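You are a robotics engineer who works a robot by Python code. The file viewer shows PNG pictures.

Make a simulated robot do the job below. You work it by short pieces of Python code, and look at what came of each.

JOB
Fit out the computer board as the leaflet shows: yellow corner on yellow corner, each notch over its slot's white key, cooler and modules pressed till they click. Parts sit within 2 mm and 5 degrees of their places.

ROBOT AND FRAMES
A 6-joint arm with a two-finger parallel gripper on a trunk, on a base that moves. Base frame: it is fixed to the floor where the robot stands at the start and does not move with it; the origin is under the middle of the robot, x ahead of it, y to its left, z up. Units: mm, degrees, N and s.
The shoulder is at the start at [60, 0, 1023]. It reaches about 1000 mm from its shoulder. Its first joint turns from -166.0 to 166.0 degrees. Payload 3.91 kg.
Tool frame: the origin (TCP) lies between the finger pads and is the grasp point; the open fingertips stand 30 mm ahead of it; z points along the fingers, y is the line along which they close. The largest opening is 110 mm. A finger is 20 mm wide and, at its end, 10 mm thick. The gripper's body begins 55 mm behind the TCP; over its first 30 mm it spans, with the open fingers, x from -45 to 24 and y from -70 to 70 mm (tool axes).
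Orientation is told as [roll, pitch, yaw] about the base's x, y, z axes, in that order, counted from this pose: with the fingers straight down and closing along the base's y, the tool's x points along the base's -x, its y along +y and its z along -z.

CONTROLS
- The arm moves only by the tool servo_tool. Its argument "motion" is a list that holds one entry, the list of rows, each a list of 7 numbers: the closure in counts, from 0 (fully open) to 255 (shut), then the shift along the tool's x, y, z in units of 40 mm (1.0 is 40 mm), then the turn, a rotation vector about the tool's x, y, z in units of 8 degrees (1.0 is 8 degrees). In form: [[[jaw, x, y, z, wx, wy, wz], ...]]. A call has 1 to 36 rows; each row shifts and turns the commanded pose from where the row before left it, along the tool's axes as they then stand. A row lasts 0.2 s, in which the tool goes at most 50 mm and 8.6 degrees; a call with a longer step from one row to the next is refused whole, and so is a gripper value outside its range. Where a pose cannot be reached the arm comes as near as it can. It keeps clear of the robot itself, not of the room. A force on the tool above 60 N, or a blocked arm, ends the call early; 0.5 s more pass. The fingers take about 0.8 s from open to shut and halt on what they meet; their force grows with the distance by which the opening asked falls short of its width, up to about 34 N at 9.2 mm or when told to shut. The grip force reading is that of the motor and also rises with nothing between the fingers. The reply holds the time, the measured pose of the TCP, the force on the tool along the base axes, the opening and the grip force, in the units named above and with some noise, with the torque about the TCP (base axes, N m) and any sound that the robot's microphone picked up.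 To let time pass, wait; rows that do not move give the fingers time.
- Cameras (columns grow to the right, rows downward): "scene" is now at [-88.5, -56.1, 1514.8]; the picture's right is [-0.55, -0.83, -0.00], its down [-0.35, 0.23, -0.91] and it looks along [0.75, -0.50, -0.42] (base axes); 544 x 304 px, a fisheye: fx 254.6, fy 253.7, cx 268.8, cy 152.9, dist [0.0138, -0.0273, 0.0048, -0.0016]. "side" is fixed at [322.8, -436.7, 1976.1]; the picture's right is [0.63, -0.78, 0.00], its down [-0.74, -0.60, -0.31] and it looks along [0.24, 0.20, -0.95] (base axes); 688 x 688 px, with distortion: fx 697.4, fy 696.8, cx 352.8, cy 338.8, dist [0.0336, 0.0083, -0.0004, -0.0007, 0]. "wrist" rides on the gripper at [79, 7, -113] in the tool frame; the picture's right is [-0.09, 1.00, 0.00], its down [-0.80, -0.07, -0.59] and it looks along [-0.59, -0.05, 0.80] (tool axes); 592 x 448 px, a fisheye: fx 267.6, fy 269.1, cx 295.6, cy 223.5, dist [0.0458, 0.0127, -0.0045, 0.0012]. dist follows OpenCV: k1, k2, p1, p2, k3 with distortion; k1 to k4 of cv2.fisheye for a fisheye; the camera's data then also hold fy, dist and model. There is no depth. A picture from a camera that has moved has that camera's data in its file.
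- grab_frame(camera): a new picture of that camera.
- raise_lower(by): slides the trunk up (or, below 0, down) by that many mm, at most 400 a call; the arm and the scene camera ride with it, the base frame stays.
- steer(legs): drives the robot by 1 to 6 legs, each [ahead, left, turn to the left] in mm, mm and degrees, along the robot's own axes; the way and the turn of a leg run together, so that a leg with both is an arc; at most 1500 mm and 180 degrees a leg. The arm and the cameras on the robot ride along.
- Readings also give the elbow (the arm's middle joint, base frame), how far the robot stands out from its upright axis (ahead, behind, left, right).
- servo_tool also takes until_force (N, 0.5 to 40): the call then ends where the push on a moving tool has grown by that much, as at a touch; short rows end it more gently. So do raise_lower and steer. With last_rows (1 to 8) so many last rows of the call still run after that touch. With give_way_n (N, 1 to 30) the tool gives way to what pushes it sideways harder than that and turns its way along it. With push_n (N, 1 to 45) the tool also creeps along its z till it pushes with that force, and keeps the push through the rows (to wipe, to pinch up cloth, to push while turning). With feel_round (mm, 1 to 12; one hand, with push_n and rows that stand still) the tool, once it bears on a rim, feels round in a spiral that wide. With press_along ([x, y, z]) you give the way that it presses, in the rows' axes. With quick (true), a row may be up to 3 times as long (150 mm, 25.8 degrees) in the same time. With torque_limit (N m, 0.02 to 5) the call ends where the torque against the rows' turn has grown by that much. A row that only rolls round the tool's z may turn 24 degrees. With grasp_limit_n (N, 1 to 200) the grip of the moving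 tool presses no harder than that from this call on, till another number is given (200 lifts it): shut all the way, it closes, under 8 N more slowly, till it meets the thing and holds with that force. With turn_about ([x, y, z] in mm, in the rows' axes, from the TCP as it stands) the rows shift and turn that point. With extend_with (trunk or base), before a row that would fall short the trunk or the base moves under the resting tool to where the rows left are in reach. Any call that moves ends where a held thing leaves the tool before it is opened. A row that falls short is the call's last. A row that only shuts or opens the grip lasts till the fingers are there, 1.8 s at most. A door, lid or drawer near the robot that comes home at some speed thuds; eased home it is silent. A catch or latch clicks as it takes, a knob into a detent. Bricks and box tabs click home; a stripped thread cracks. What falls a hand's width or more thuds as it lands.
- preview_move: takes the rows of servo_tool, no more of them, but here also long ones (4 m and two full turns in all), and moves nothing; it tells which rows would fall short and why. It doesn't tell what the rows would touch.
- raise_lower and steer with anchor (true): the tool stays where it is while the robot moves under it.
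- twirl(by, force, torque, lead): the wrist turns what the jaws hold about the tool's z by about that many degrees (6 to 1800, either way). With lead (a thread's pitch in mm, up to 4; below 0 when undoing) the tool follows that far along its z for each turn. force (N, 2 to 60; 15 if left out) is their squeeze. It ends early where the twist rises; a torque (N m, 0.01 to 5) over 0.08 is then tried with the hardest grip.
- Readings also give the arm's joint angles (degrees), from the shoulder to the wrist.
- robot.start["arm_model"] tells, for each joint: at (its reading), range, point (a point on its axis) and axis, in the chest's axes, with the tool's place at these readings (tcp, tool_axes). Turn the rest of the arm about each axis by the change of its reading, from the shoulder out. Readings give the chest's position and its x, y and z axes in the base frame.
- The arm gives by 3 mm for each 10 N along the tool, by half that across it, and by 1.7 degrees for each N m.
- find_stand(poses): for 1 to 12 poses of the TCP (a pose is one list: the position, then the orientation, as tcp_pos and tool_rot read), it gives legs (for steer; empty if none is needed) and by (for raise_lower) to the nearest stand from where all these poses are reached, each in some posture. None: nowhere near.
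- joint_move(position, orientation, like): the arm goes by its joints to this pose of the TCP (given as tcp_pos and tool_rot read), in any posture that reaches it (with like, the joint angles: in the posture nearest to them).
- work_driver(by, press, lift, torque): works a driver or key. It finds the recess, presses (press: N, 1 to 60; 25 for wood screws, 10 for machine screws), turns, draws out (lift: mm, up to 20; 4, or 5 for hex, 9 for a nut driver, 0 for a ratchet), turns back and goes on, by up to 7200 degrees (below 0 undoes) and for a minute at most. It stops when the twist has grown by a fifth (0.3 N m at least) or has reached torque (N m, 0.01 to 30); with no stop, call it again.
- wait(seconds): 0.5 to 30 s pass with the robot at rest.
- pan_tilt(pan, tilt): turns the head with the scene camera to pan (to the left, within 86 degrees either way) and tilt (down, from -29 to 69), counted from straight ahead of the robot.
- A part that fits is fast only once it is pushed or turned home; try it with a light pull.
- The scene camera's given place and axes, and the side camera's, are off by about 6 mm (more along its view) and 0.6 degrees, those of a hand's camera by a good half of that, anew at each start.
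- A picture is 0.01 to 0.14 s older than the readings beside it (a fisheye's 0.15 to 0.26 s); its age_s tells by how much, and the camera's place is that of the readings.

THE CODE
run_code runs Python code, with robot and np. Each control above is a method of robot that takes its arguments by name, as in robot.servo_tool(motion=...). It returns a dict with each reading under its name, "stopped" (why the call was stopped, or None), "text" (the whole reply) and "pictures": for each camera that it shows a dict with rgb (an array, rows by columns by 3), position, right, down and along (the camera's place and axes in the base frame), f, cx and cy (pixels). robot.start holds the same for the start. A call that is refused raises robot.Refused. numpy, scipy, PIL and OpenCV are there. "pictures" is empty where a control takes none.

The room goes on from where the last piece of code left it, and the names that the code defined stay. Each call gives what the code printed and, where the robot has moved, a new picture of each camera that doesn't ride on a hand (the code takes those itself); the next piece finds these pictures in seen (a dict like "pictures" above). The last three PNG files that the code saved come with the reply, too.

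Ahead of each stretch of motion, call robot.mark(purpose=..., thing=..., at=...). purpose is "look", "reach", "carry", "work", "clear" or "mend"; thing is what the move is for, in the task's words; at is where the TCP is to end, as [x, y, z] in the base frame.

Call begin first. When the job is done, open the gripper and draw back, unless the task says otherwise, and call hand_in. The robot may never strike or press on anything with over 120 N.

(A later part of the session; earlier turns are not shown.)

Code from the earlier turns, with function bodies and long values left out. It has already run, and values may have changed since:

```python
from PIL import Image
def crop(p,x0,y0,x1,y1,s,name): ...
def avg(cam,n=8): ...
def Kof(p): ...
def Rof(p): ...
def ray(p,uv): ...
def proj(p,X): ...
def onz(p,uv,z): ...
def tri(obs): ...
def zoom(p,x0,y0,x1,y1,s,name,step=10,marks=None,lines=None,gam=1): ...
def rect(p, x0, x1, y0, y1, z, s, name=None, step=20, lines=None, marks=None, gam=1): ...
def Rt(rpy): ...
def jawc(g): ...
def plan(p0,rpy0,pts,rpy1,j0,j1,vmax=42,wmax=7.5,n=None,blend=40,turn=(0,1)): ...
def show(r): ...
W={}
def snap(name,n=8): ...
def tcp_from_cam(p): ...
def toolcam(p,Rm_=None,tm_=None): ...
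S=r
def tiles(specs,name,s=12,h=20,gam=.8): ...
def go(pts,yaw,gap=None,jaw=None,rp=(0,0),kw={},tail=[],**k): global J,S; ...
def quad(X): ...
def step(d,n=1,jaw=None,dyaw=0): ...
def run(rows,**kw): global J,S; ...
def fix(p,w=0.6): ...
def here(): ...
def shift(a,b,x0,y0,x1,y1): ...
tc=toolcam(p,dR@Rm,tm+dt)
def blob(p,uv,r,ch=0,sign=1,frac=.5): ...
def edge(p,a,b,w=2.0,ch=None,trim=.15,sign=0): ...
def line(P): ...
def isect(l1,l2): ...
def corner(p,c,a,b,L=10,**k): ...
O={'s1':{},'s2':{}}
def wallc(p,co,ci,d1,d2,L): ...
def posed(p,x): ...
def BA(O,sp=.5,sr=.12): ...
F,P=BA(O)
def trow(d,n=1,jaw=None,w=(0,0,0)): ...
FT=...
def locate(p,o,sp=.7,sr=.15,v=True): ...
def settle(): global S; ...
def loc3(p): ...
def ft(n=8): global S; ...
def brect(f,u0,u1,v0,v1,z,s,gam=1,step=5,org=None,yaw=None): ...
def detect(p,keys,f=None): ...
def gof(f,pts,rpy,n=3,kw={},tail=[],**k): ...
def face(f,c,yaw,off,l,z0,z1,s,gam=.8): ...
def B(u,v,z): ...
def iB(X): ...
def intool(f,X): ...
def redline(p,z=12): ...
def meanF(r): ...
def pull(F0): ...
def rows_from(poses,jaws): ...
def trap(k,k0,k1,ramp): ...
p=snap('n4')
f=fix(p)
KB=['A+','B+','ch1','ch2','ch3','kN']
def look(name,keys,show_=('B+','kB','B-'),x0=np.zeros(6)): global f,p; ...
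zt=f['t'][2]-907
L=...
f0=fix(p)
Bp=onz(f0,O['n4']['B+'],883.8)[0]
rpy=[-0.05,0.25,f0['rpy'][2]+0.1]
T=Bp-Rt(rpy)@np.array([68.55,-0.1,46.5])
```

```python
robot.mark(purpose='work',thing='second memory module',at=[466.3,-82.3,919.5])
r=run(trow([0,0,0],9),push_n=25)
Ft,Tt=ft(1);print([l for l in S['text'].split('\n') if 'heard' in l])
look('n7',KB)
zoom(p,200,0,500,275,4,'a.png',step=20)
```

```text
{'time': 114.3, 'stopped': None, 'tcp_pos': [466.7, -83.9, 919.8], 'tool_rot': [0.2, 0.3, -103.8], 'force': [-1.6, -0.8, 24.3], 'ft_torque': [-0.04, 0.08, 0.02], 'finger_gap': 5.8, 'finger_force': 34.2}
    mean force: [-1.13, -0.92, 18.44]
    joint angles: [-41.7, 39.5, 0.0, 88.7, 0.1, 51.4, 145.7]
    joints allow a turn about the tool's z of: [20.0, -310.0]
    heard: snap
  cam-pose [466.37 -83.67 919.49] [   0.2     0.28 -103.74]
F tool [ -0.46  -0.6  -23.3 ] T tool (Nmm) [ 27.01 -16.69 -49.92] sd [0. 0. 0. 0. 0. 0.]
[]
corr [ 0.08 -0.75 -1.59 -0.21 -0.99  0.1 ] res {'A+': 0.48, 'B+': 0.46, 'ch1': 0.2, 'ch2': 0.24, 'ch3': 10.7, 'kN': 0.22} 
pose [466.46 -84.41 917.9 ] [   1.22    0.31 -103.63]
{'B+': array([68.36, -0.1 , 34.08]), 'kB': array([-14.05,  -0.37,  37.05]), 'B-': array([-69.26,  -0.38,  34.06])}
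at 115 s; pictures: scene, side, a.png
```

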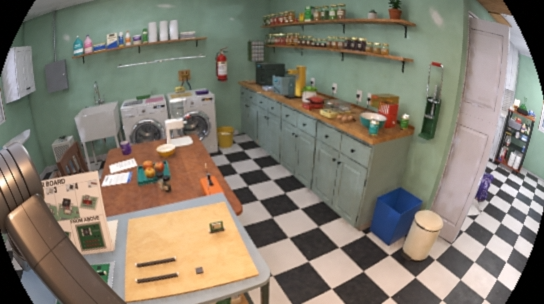

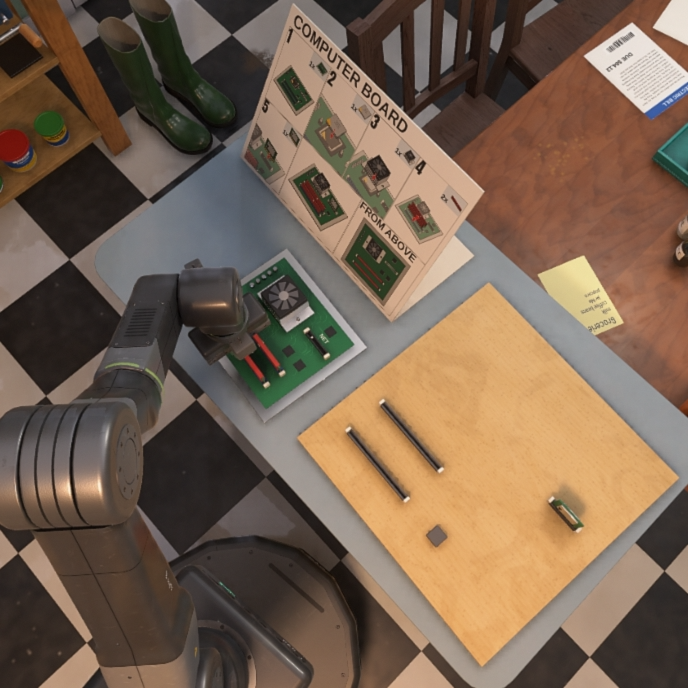

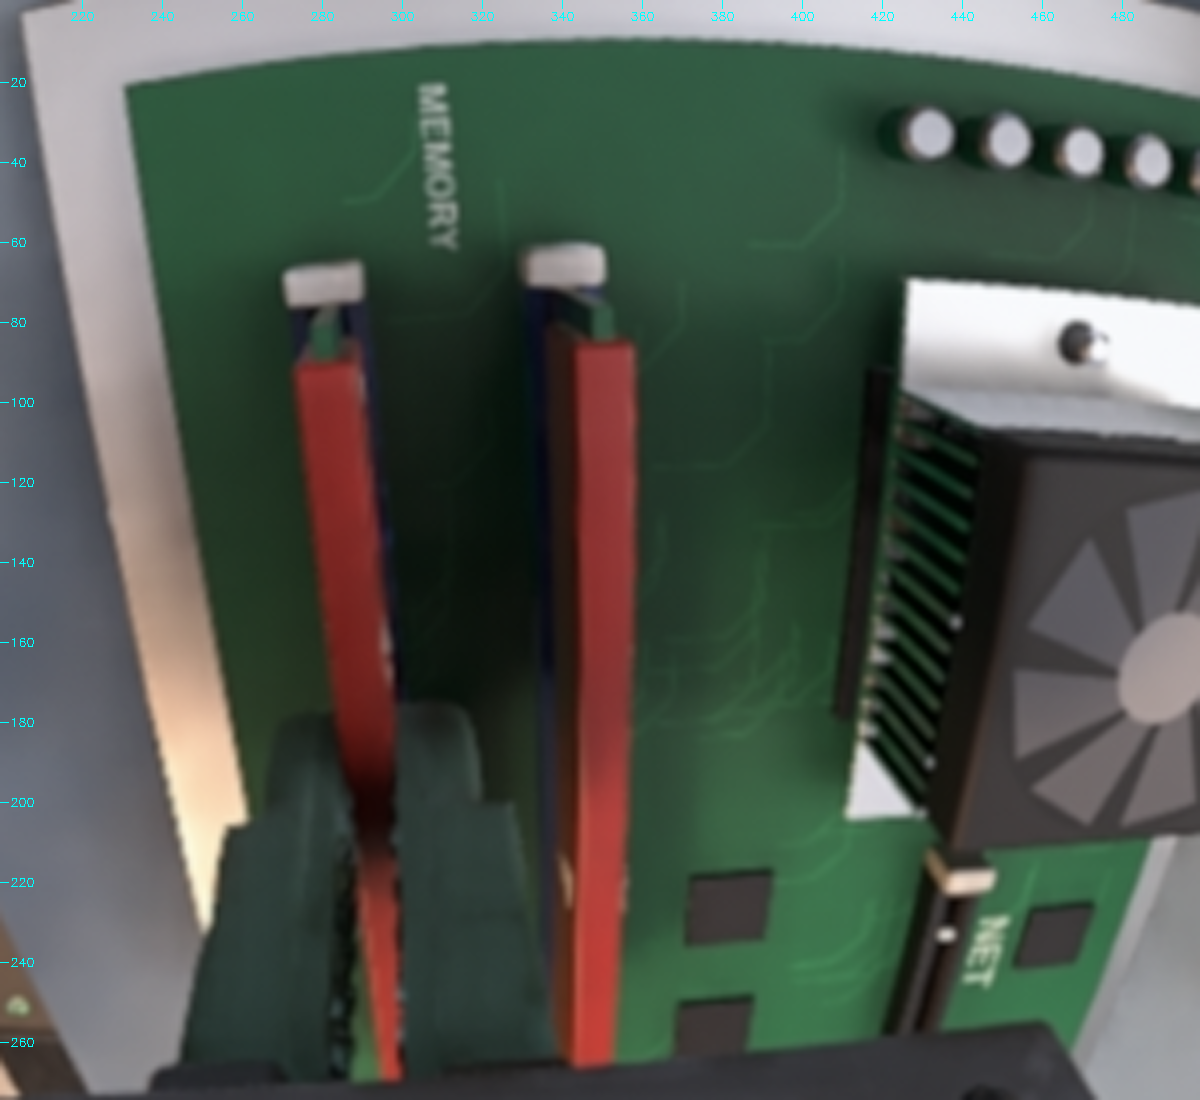

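```python
def pull(F0):
    d=(F0+4)/2.5
    r=run(trow([0,0,-d],3)+trow([0,0,0],3));Fz=meanF(r)[2]
    if Fz>-2.3:
        r=run(trow([0,0,-(Fz+4)/2.4],1)+trow([0,0,0],3))
pull(23.8)
p=snap('n8');print(shift(W['n7'],p,400,20,520,200),shift(W['n7'],p,260,55,300,110))
c1f,c2f,c6f=fix(W['c1']),fix(W['c2c']),fix(W['c6'])
print(tri([(c1f,(335.3,116)),(c6f,(68.5,42.5)),(c2f,(281,19))]))
print(tri([(c1f,(392,108.5)),(c2f,(393.5,2))]))
print(tri([(c1f,(326.7,108.5)),(c6f,(109.5,46)),(c2f,(277.5,26))]))
a=face(c6f,(584.5,-638),78.5,2.5,35,862,920,10,gam=.7);b=face(c1f,(584.5,-638),78.5,-2.5,35,862,920,10,gam=.7)
Image.fromarray(np.hstack([a,b])).save('a.png')
zoom(W['c6'],55,0,245,70,7,'b.png')
```

```text
{'time': 116.1, 'stopped': None, 'tcp_pos': [466.8, -83.9, 919.8], 'tool_rot': [0.1, 0.3, -103.8], 'force': [-0.7, -1.2, -4.4], 'ft_torque': [0.03, 0.02, 0.0], 'finger_gap': 5.8, 'finger_force': 33.7}
    mean force: [-0.1, -0.39, -3.52]
    joint angles: [-41.7, 39.2, 0.0, 88.9, 0.1, 51.4, 145.6]
    joints allow a turn about the tool's z of: [20.0, -310.0]
  cam-pose [466.44 -83.71 919.5 ] [   0.1     0.28 -103.73]
(array([0.15, 0.13]), 0.9992101730043639) (array([ 0.19, -0.12]), 0.9910602238237014)
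(array([ 579.73, -662.52,  911.95]), [array([-0.4,  1.3]), array([ 1. , -1.5]), array([-0.2, -1.4])])
(array([ 589.82, -611.38,  907.71]), [array([-0.1, -0. ]), array([ 0.1, -0. ])])
(array([ 579.64, -666.58,  878.31]), [array([-0.5,  1.8]), array([ 0.8, -4.3]), array([-0.4,  0.6])])
at 116 s; pictures: scene, side, a.png, b.png
```

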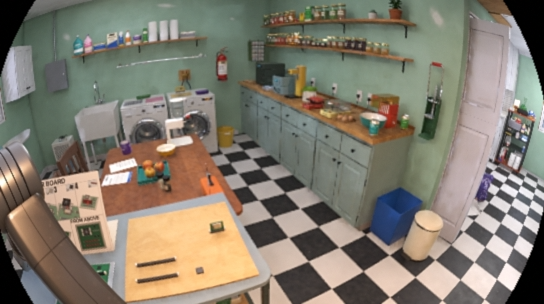

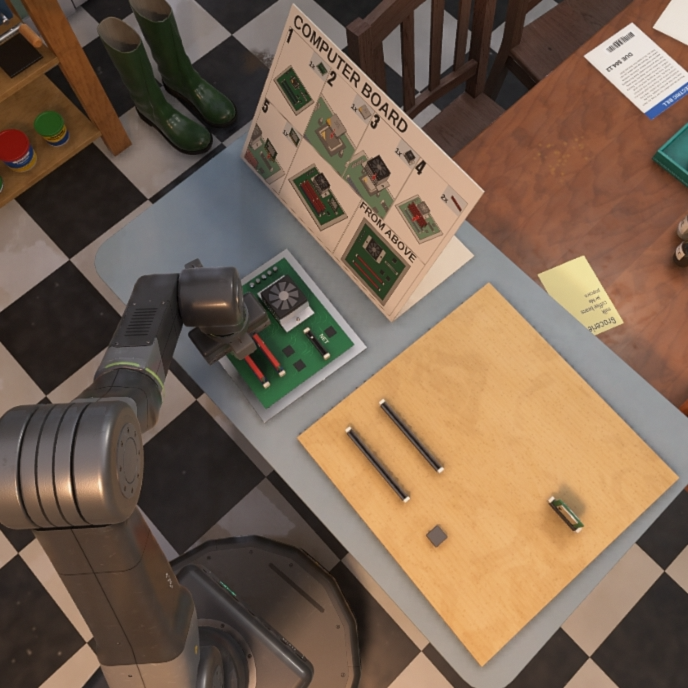

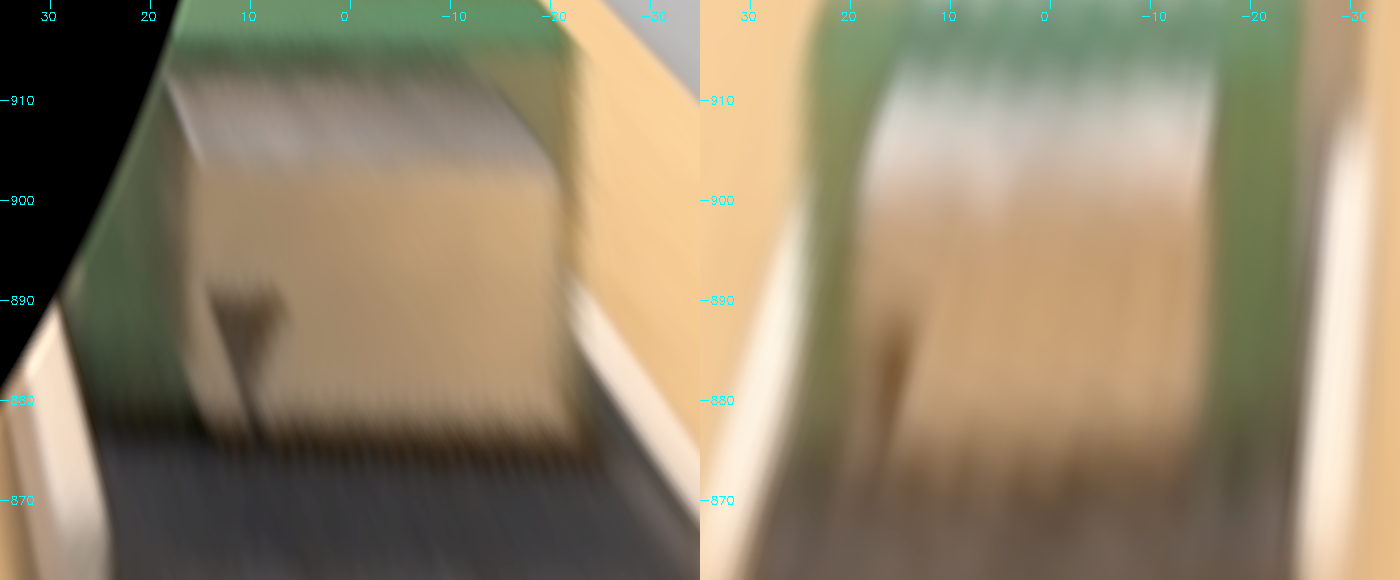

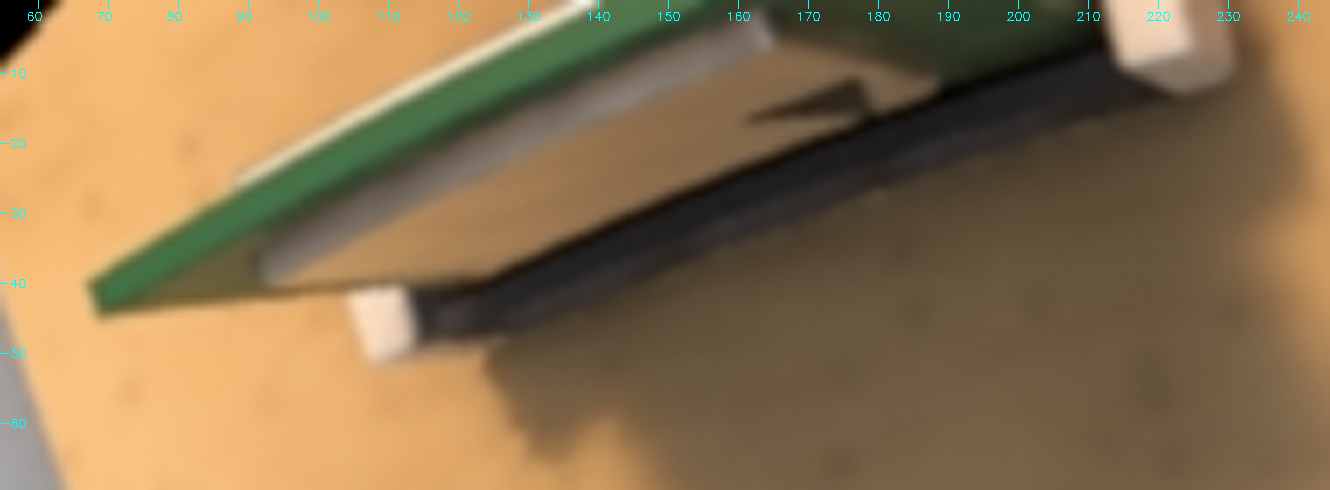

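```python
robot.mark(purpose='clear',thing='second memory module',at=[466.5,-84,965])
r=run(trow([0,0,0],1,jaw=jawc(22)))
robot.mark(purpose='reach',thing='net card module',at=[585,-637,916])
t,rp=here()
r=go([[t[0],t[1],975],[585,-637,975],[585,-637,953]],-101.5,blend=25)
settle()
p=snap('e1');f=fix(p)
zoom(p,230,90,350,225,8,'a.png',step=10,lines=[proj(f,[f['t']*[1,1,0]+[0,0,910]+f['R'][:,0]*s for s in np.linspace(-24.5,24.5,9)])])
```

```text
{'time': 117.1, 'stopped': None, 'tcp_pos': [467.5, -83.0, 921.4], 'tool_rot': [0.1, 0.3, -103.8], 'force': [0.0, -0.7, 0.2], 'ft_torque': [-0.01, 0.0, 0.01], 'finger_gap': 22.2, 'finger_force': 0.0}
    mean force: [-0.08, -0.46, -1.61]
    joint angles: [-41.7, 39.2, 0.0, 88.7, 0.1, 51.7, 145.6]
    joints allow a turn about the tool's z of: [20.0, -310.0]
  cam-pose [466.7  -83.24 921.75] [   0.13    0.27 -103.71]
{'time': 122.8, 'stopped': None, 'tcp_pos': [584.0, -637.7, 951.6], 'tool_rot': [-0.2, 0.4, -101.6], 'force': [0.4, -0.6, 0.0], 'ft_torque': [0.01, 0.02, 0.0], 'finger_gap': 22.2, 'finger_force': 0.0}
    joint angles: [21.8, 47.0, 0.0, 67.5, 0.2, 65.6, 80.1]
    joints allow a turn about the tool's z of: [90.0, -250.0]
  cam-pose [ 584.44 -637.41  951.86] [  -0.23    0.35 -101.55]
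at 123 s; pictures: scene, side, a.png
```

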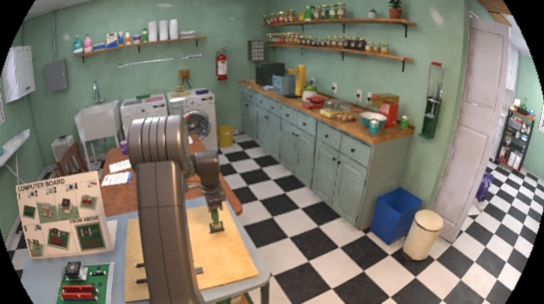

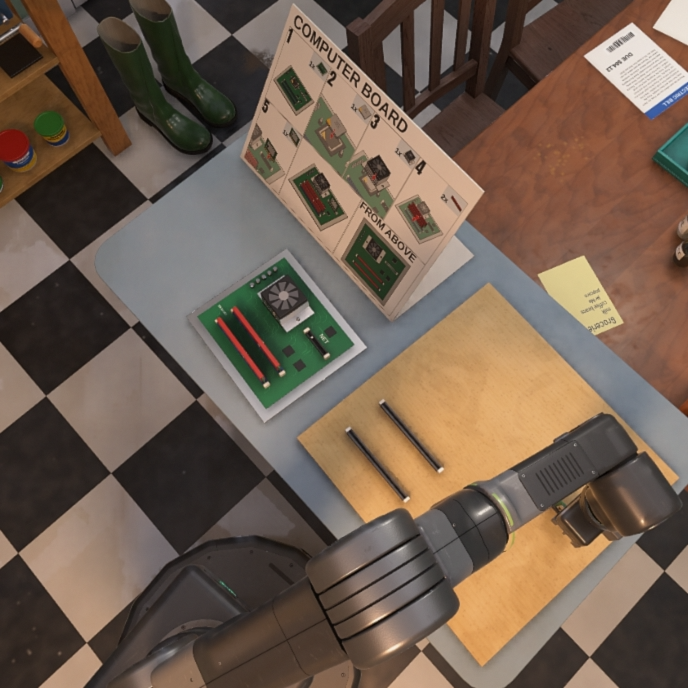

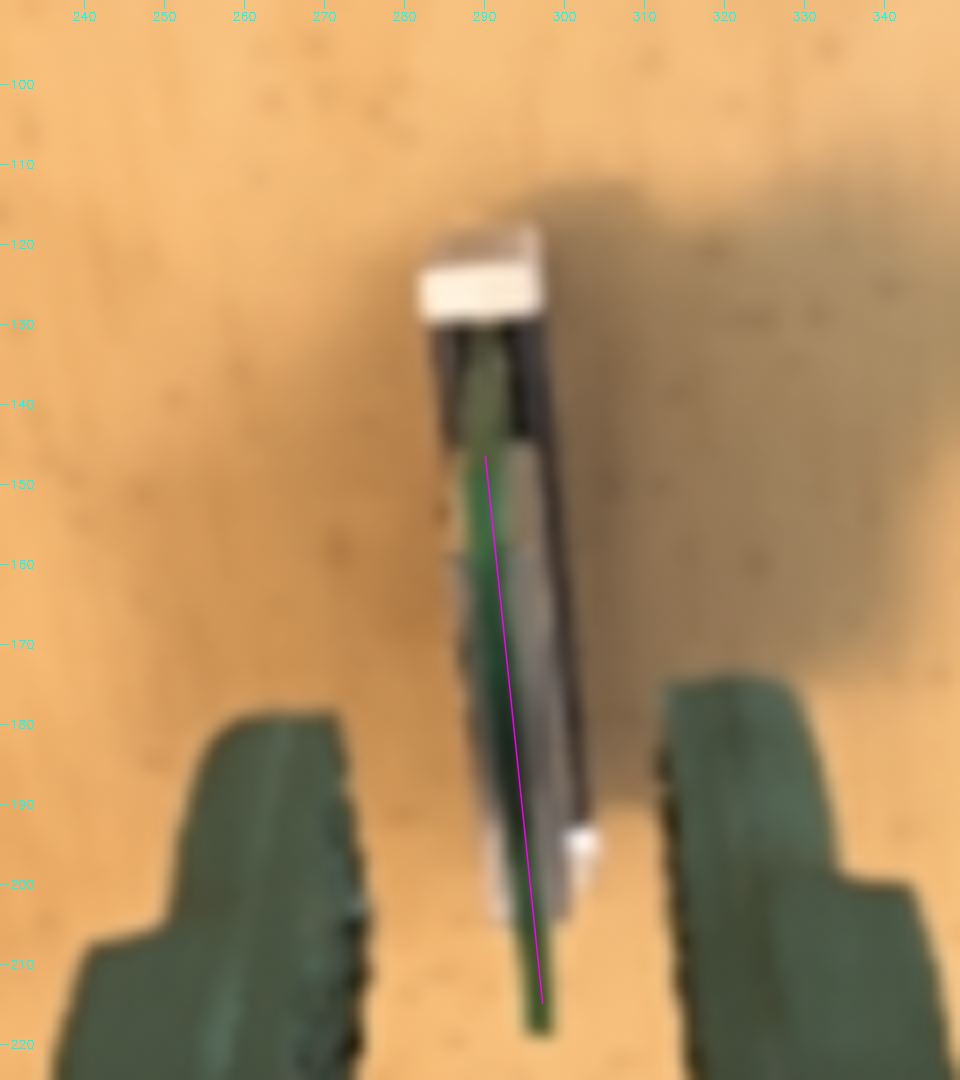

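```python
bl=onz(f,[(289.5,126)],880.5)[0]
for z in (909,911,913): 
    X=onz(f,[(289.7,146),(296.8,219)],z);d=X[1]-X[0];print(z,X.mean(0),np.linalg.norm(d),np.degrees(np.arctan2(d[1],d[0])))
yw=-101.5;c=bl+29.2*np.array([np.cos(np.radians(yw)),np.sin(np.radians(yw)),0]);print(bl,c)
r=gof(f,[[c[0],c[1],917]],[0,0,yw],n=3)
settle()
p=snap('e2');f=fix(p)
zoom(p,230,110,350,270,7,'a.png',step=10,lines=[proj(f,[f['t']*[1,1,0]+[0,0,911]+f['R'][:,0]*s for s in np.linspace(-25,25,9)])])
```

```text
909 [ 583.75 -639.41  909.  ] 52.80825362760548 -101.96592966364095
911 [ 584.09 -638.4   911.  ] 52.112706916175796 -101.96592966364088
913 [ 584.42 -637.4   913.  ] 51.41716020474612 -101.9659296636408
[ 589.7  -609.18  880.5 ] [ 583.88 -637.79  880.5 ]
{'time': 124.3, 'stopped': None, 'tcp_pos': [584.3, -635.8, 917.5], 'tool_rot': [-0.1, -0.3, -101.6], 'force': [0.0, -0.2, 0.7], 'ft_torque': [-0.01, -0.02, -0.03], 'finger_gap': 22.2, 'finger_force': 0.0}
    joint angles: [21.6, 49.4, 0.0, 69.5, -0.4, 61.0, 80.5]
    joints allow a turn about the tool's z of: [90.0, -250.0]
  cam-pose [ 583.8  -636.44  918.16] [  -0.05   -0.34 -101.58]
at 125 s; pictures: scene, side, a.png
```

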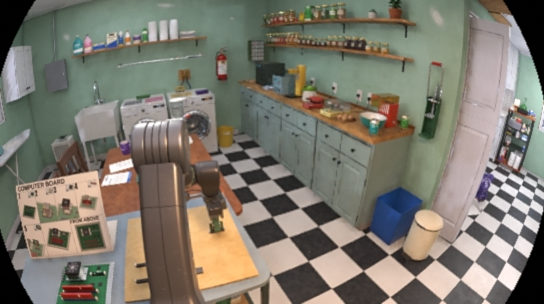

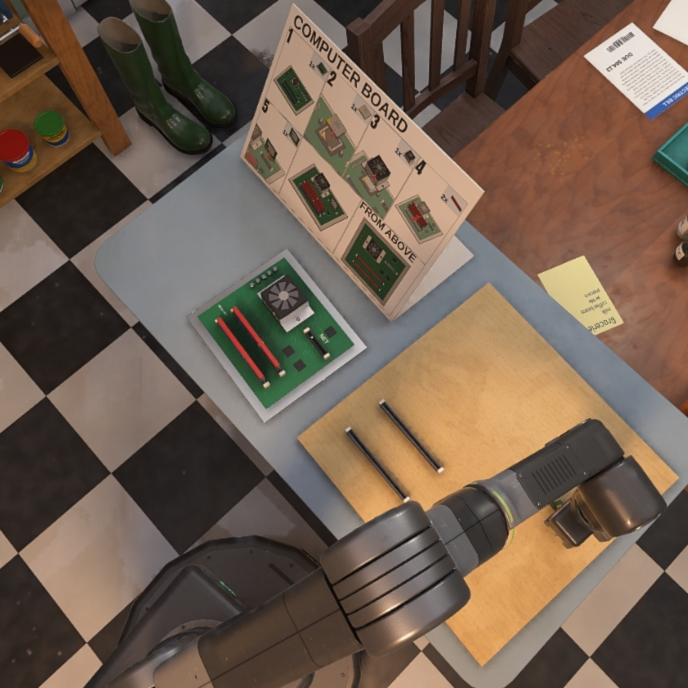

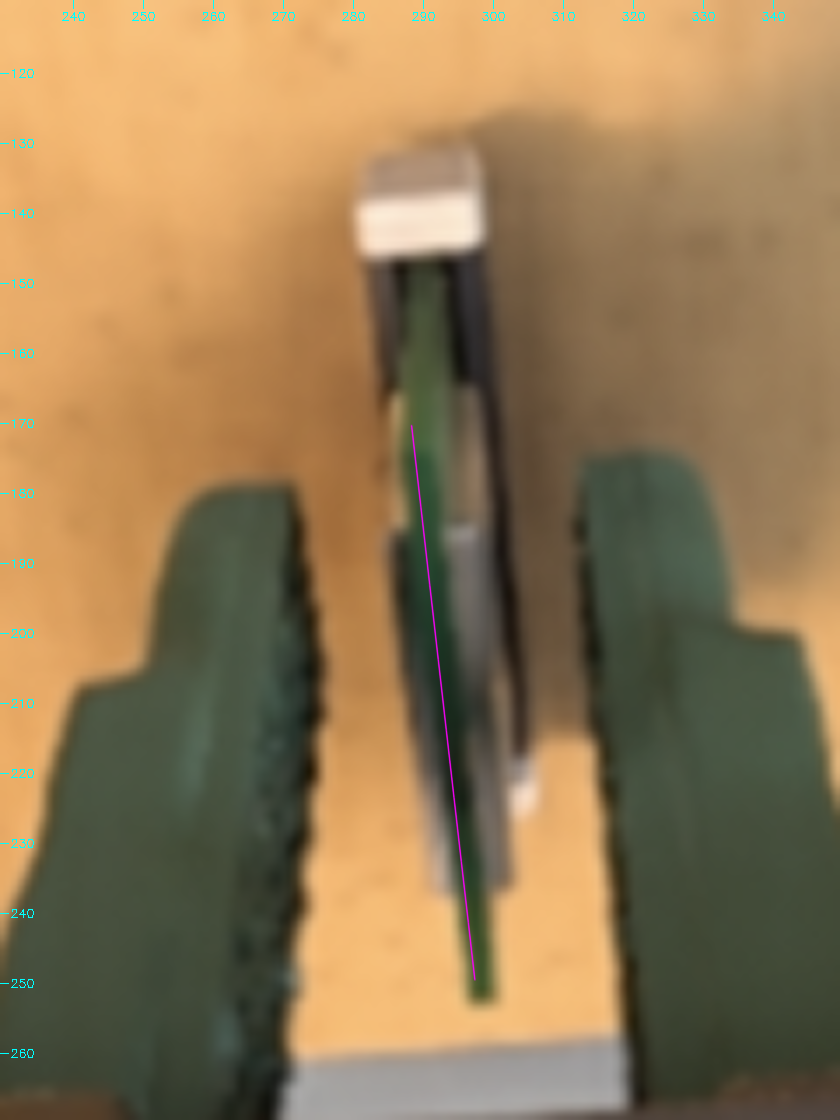

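```python
r=run(trow([-1,0.4,0],1,jaw=255)+trow([0,0,0],3,jaw=255))
p=snap('e3');f=fix(p)
zoom(p,255,120,330,265,8,'a.png',step=5,gam=.7)
zoom(p,265,122,315,192,16,'b.png',step=5,gam=.7)
```

```text
{'time': 125.6, 'stopped': None, 'tcp_pos': [585.7, -638.5, 916.2], 'tool_rot': [-0.3, -0.3, -101.6], 'force': [-1.2, 0.2, 0.4], 'ft_torque': [0.0, 0.05, 0.02], 'finger_gap': 5.8, 'finger_force': 33.9}
    mean force: [-0.57, -0.12, 0.38]
    joint angles: [21.7, 49.7, 0.0, 69.2, -0.4, 61.2, 80.4]
    joints allow a turn about the tool's z of: [90.0, -250.0]
  cam-pose [ 585.08 -638.39  916.17] [  -0.24   -0.3  -101.57]
at 126 s; pictures: scene, side, a.png, b.png
```

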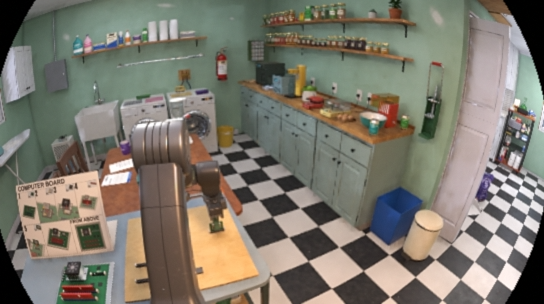

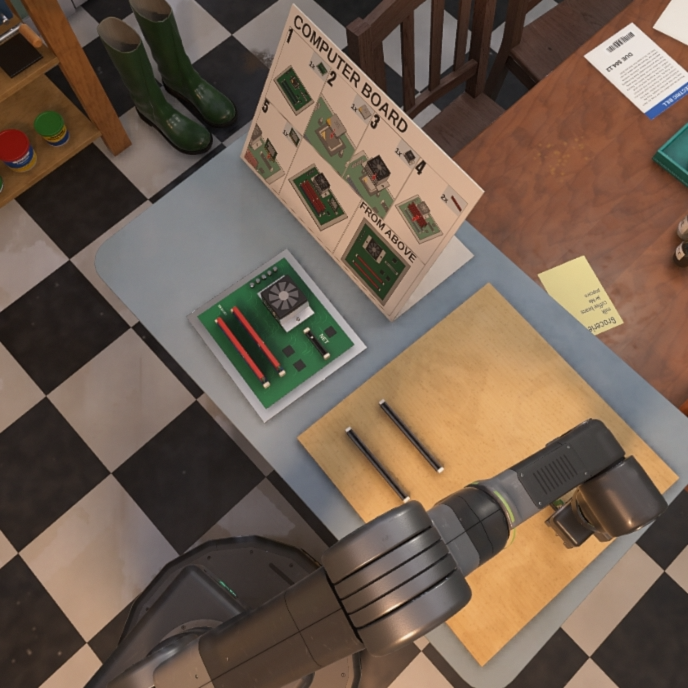

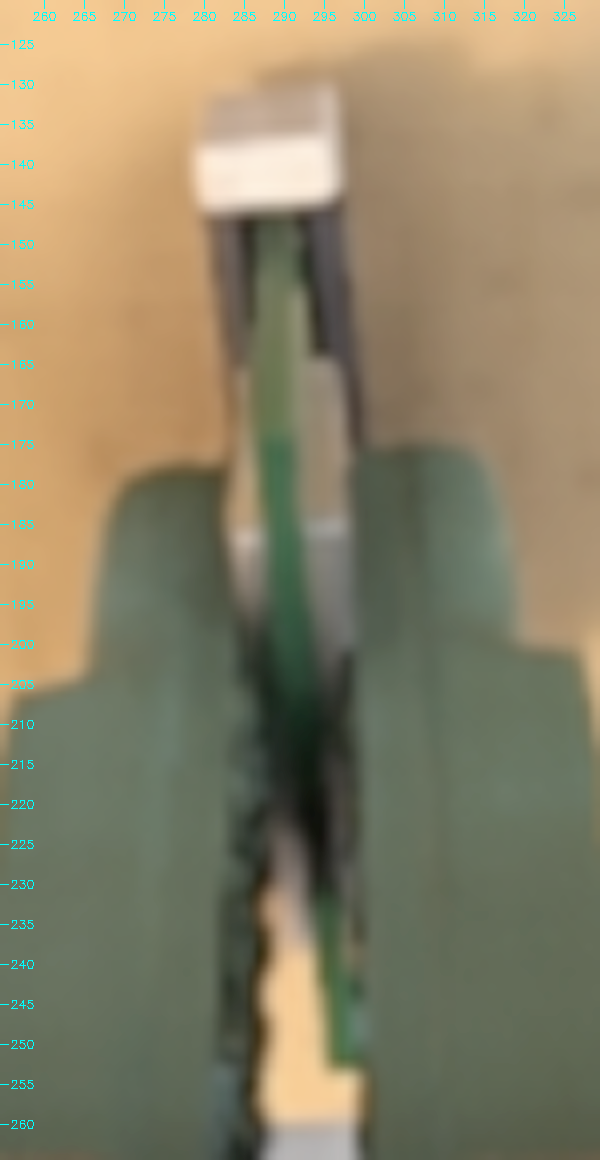

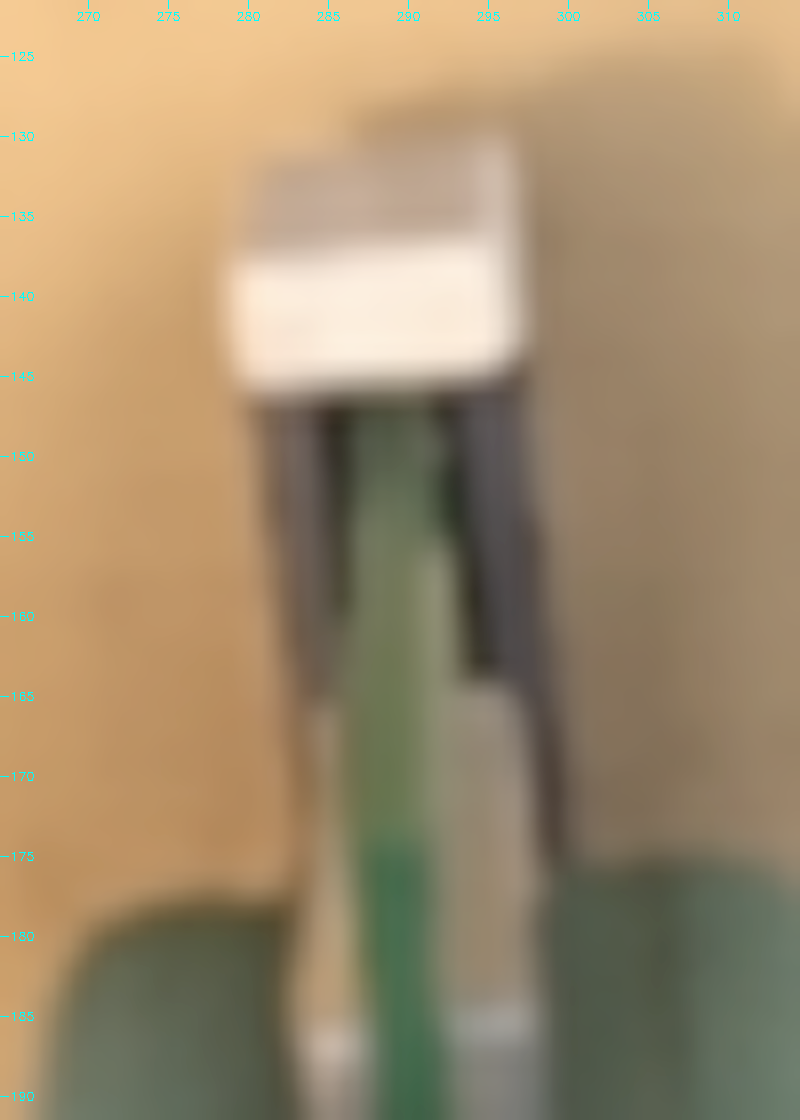

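```python
for z in (35.2,37.5): print('block',onz(tc,(287.9,141.2),z))
for z in (3,5,7): X=onz(tc,[(289,173.8),(297.5,253)],z);print(X.round(2).tolist(),X.mean(0),X[0,0]-X[1,0])
SN=(P['N+']+P['N-'])/2+[-0.5,1.0,0]
robot.mark(purpose='carry',thing='net card module',at=[float(SN[0]),float(SN[1]),922])
t,rp=here()
r=go([[t[0],t[1],975],[SN[0],SN[1]-3,975],[SN[0],SN[1],945]],-103.55,rp=(0,-0.3),blend=30,turn=(.1,1))
settle()
p=snap('e4');f=fix(p)
zoom(p,130,0,400,275,4,'a.png',step=20,marks=proj(f,list(P.values())),gam=.8)
zoom(p,265,112,315,192,14,'b.png',step=5,gam=.7)
```

```text
block [[29.81 -0.39 35.2 ]]
block [[29.03 -0.53 37.5 ]]
[[25.07, 0.47, 3.0], [-24.02, 0.2, 3.0]] [0.53 0.33 3.  ] 49.08936678168175
[[24.11, 0.32, 5.0], [-25.86, 0.05, 5.0]] [-0.87  0.19  5.  ] 49.96910453762587
[[23.15, 0.18, 7.0], [-27.7, -0.1, 7.0]] [-2.28  0.04  7.  ] 50.848842293569994
{'time': 130.6, 'stopped': None, 'tcp_pos': [552.5, -169.3, 944.3], 'tool_rot': [0.3, -0.3, -103.3], 'force': [0.0, 0.0, 0.3], 'ft_torque': [0.01, -0.02, -0.02], 'finger_gap': 5.8, 'finger_force': 34.3}
    joint angles: [-28.3, 40.6, 0.0, 81.3, -0.5, 58.0, 132.2]
    joints allow a turn about the tool's z of: [40.0, -300.0]
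  cam-pose [ 552.19 -169.92  944.33] [   0.34   -0.3  -103.28]
at 131 s; pictures: scene, side, a.png, b.png
```

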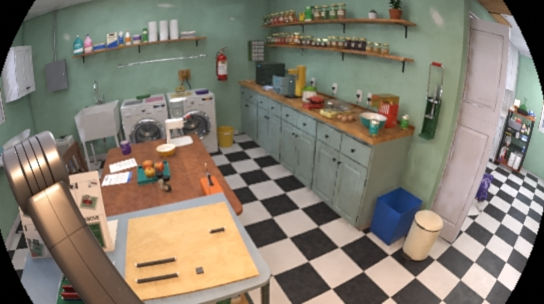

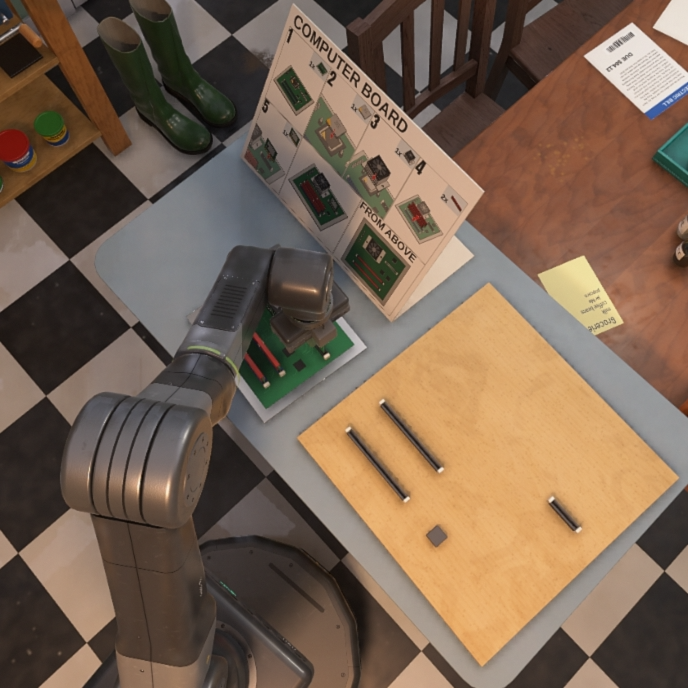

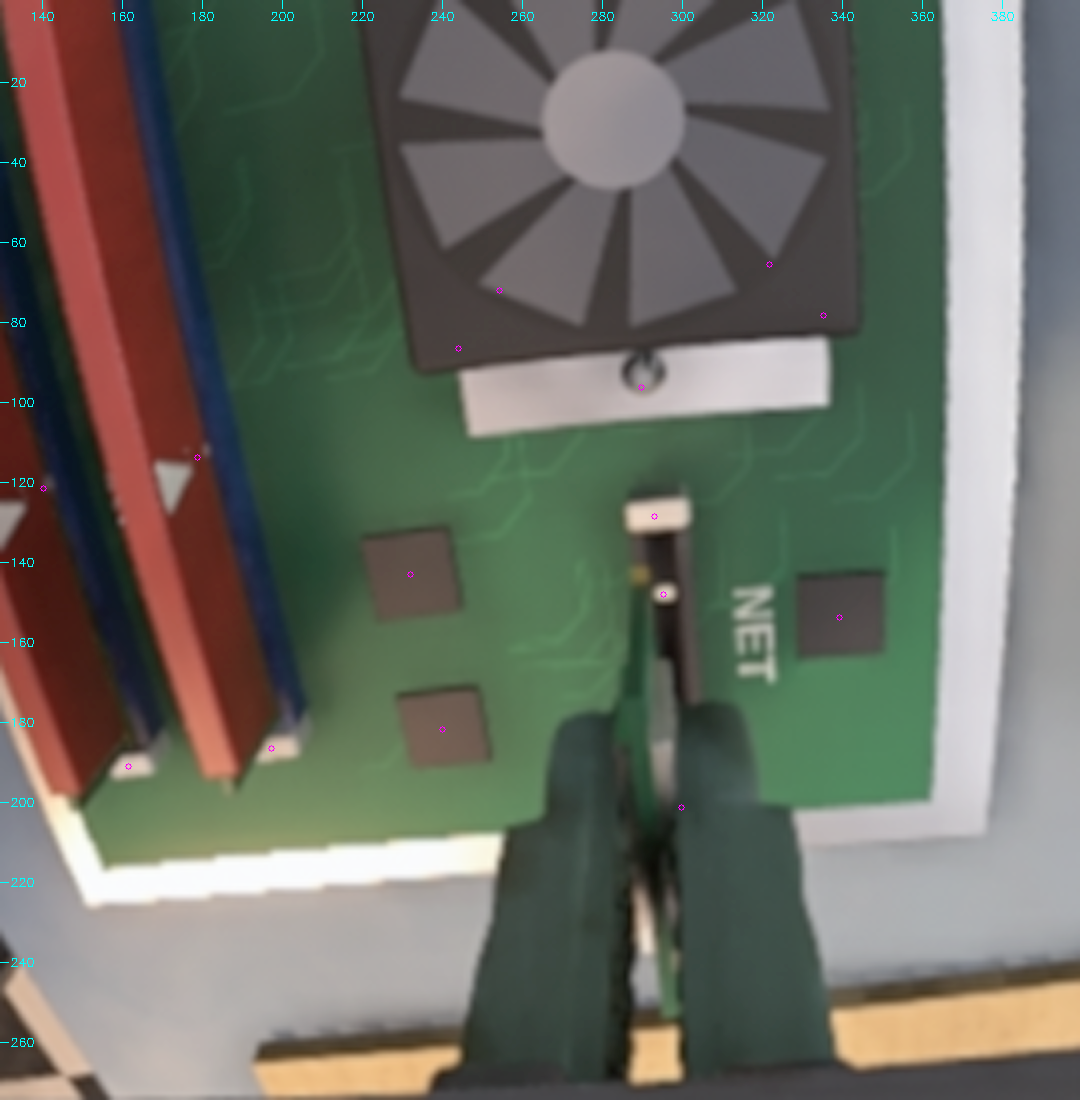

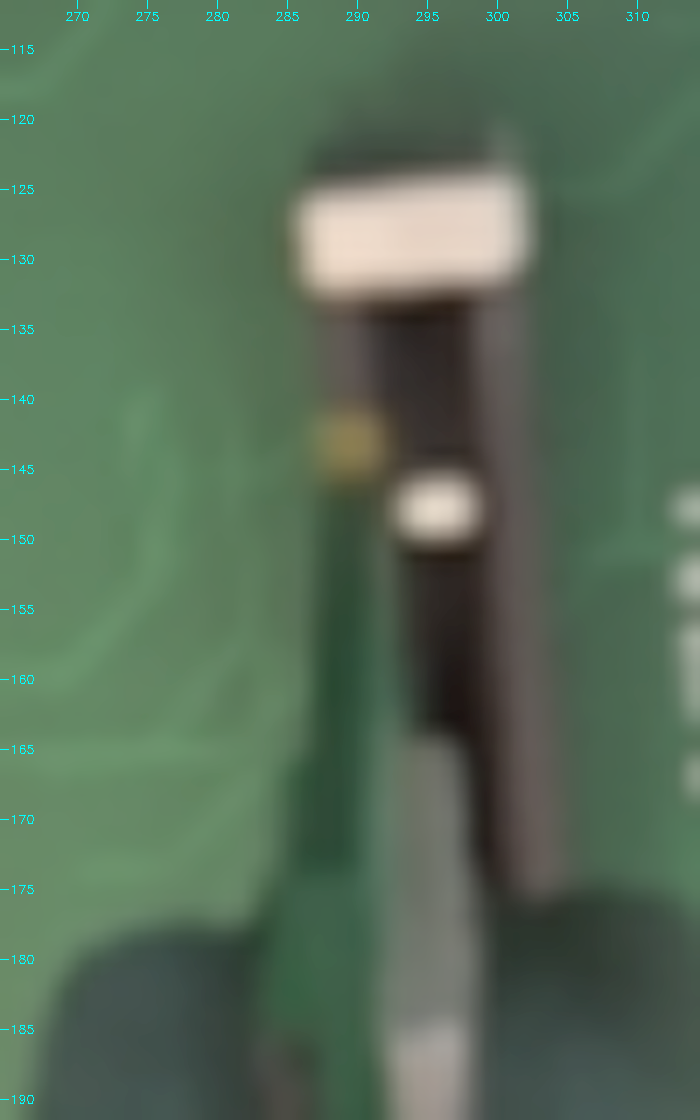

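```python
KN=['N+','ch1','ch2','ch3']
o=detect(p,KN+['kN']);f=locate(p,o,sp=2,sr=.25);print({k:intool(f,P[k]) for k in('N+','kN','N-')})
for z in (45,47,49): print(onz(tc,(289.3,140.8),z))
fl=[corner(p,(246.8,108.5),(270,105.8),(244.3,92),L=15,ch=0),corner(p,(337,100.7),(310,102.3),(336.6,84),L=15,ch=0)]
X=onz(tc,fl,f['t'][2]-884.5);print(X,np.degrees(np.arctan2(X[1,0]-X[0,0],X[1,1]-X[0,1])))
```

```text
corr [-0.46  0.2   0.56 -0.19 -0.19 -0.04] res {'N+': 0.46, 'ch1': 0.56, 'ch2': 0.26, 'ch3': 0.14, 'kN': 0.15} 
pose [ 551.71 -169.6   944.96] [   0.58   -0.45 -103.32]
{'N+': array([29.56,  2.52, 61.  ]), 'kN': array([14.87,  2.56, 64.  ]), 'N-': array([-25.86,   2.43,  61.43])}
[[26.65 -0.14 45.  ]]
[[25.97 -0.25 47.  ]]
[[25.29 -0.36 49.  ]]
[[ 45.47 -25.36  60.46]
 [ 45.59  30.82  60.46]] 0.119921217799216
at 131 s; pictures: none, as the robot has not moved
```

```python
f0=fix(p);Np=onz(f0,o['N+'],883.4)[0]
rpy=[0,-0.3,f0['rpy'][2]-0.1]
T=Np-Rt(rpy)@np.array([28.15,-0.25,50]);print(T)
r=gof(f0,[T],rpy)
settle()
def lookN(name):
    global p,f
    p=snap(name);o=detect(p,KN);f=locate(p,o,sp=1,sr=.2);O[name]=o
    print({k:intool(f,P[k]) for k in('N+','kN','N-')},onz(tc,o['N+'],f['t'][2]-883.7))
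    zoom(p,265,112,315,192,12,'b.png',step=5,gam=.7,marks=[o['N+']])
lookN('e5')
```

```text
[ 555.73 -169.34  933.55]
{'time': 132.1, 'stopped': None, 'tcp_pos': [556.3, -167.3, 933.1], 'tool_rot': [0.3, -0.3, -103.3], 'force': [-0.9, -0.2, -0.3], 'ft_torque': [0.0, 0.01, 0.01], 'finger_gap': 5.8, 'finger_force': 33.8}
    joint angles: [-28.3, 42.0, 0.0, 81.0, -0.5, 56.9, 132.2]
    joints allow a turn about the tool's z of: [40.0, -300.0]
  cam-pose [ 555.98 -167.45  932.87] [   0.3    -0.31 -103.28]
corr [-0.15 -0.24  0.69 -0.14 -0.07 -0.04] res {'N+': 0.43, 'ch1': 0.84, 'ch2': 0.2, 'ch3': 0.18} 
pose [ 555.83 -167.68  933.6 ] [   0.41   -0.44 -103.26]
{'N+': array([26.66, -0.77, 49.64]), 'kN': array([11.96, -0.73, 52.64]), 'N-': array([-28.77,  -0.91,  50.06])} [[26.37 -0.6  49.9 ]]
at 133 s; pictures: scene, side, b.png
```

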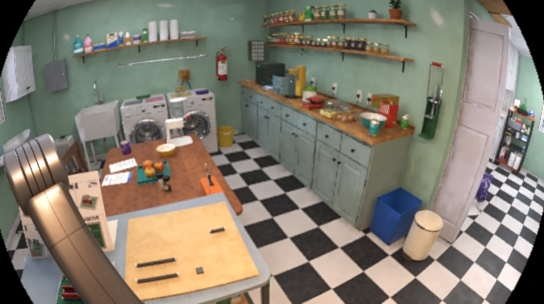

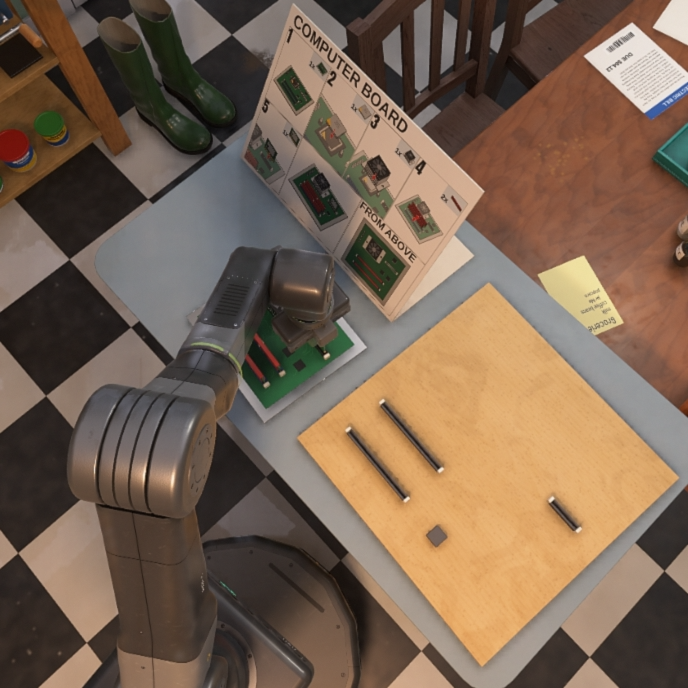

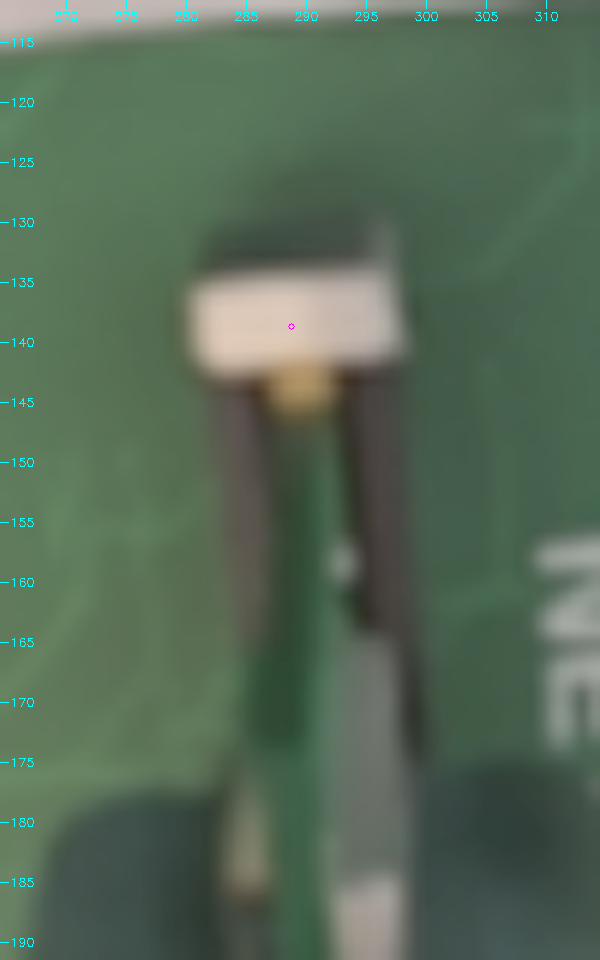

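```python
r=run(trow([-1.5,-0.3,0],2)+trow([0,0,0],1)+trow([0,0,6.5],7)+trow([0,0,0],2),until_force=8)
Ft,Tt=ft(2);print('contact x,y',(49*Ft[0]-Tt[1])/Ft[2],(Tt[0]+49*Ft[1])/Ft[2])
lookN('e6')
```

```text
{'time': 135.3, 'stopped': None, 'tcp_pos': [556.5, -169.7, 928.4], 'tool_rot': [-0.1, -0.2, -103.6], 'force': [-0.9, -0.2, 2.5], 'ft_torque': [0.02, 0.06, -0.03], 'finger_gap': 5.8, 'finger_force': 34.6}
    mean force: [0.47, -1.14, 2.51]
    joint angles: [-28.0, 42.4, 0.0, 81.0, -0.3, 56.7, 132.1]
    joints allow a turn about the tool's z of: [40.0, -300.0]
  cam-pose [ 556.25 -169.5   928.71] [  -0.03   -0.26 -103.56]
F tool [ 0.01 -1.19 -2.45] T tool (Nmm) [48.41 29.56 24.66] sd [0.05 0.5  0.65 0.01 0.01 0.  ]
contact x,y 11.940691271772387 4.0074747789665865
corr [-0.24 -0.13  0.64 -0.15 -0.09 -0.07] res {'N+': 0.49, 'ch1': 0.8, 'ch2': 0.26, 'ch3': 0.15} 
pose [ 555.99 -169.63  929.36] [   0.16   -0.52 -103.55]
{'N+': array([28.54, -1.28, 45.34]), 'kN': array([13.85, -1.16, 48.36]), 'N-': array([-26.89,  -1.14,  45.85])} [[28.25 -1.07 45.66]]
at 136 s; pictures: scene, side, b.png
```

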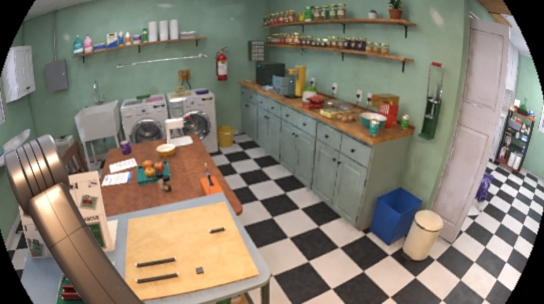

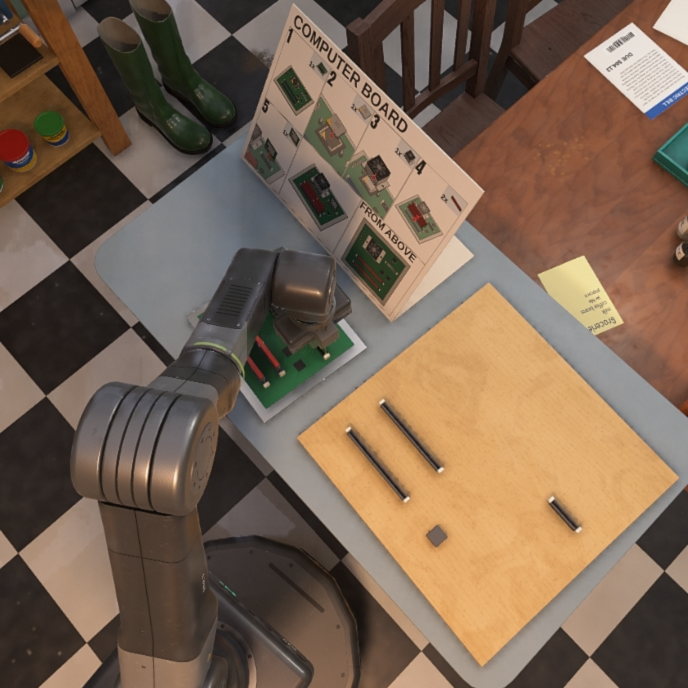

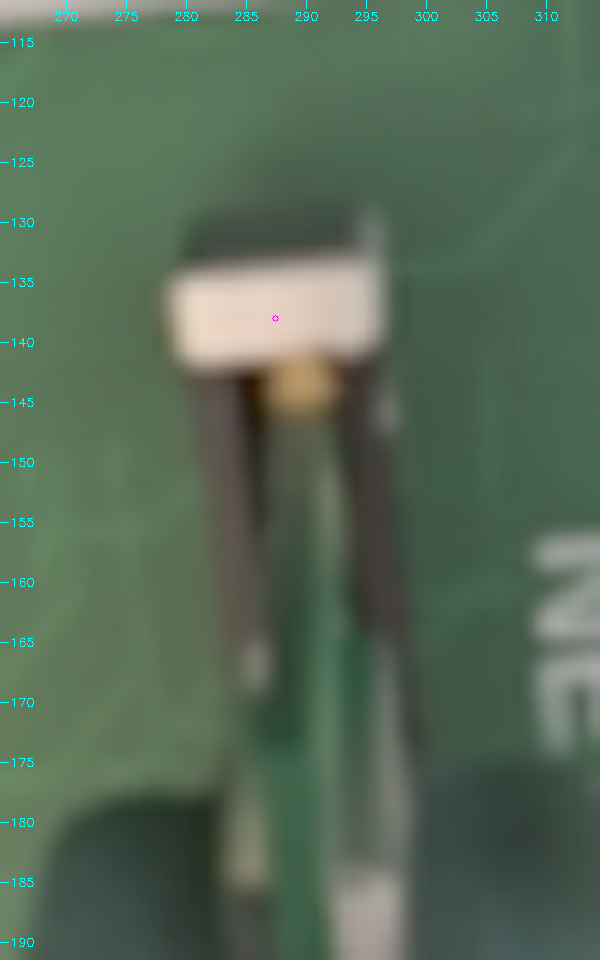

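```python
robot.mark(purpose='work',thing='net card module',at=[555.3,-169.3,921.5])
r=run(trow([0,-0.9,0.8],2)+trow([0,0,0.8],1)+trow([0,0,0],2))
lookN('e7')
y=intool(f,P['N+'])
if abs(y[1]+0.3)<0.6 and abs(y[0]-28.4)<0.6:
    r=run(trow([0,0,0],9),push_n=23)
    Ft,Tt=ft(1);print([l for l in S['text'].split('\n') if 'heard' in l])
    lookN('e8')
```

```text
{'time': 137.4, 'stopped': None, 'tcp_pos': [555.3, -169.6, 927.6], 'tool_rot': [0.3, -0.3, -103.5], 'force': [0.7, -0.5, 3.8], 'ft_torque': [-0.01, -0.1, -0.02], 'finger_gap': 5.8, 'finger_force': 34.4}
    mean force: [1.38, 0.11, 4.41]
    joint angles: [-28.1, 42.4, 0.0, 81.3, -0.5, 56.2, 132.2]
    joints allow a turn about the tool's z of: [40.0, -300.0]
  cam-pose [ 555.38 -169.71  927.72] [   0.34   -0.31 -103.49]
corr [ 0.14  0.04  0.87 -0.15 -0.1  -0.06] res {'N+': 0.53, 'ch1': 0.75, 'ch2': 0.24, 'ch3': 0.19} 
pose [ 555.52 -169.67  928.59] [   0.47   -0.42 -103.55]
{'N+': array([28.61, -1.07, 44.61]), 'kN': array([13.92, -0.97, 47.61]), 'N-': array([-26.81,  -0.93,  45.02])} [[28.31 -0.85 44.89]]
at 137 s; pictures: scene, side, b.png
```

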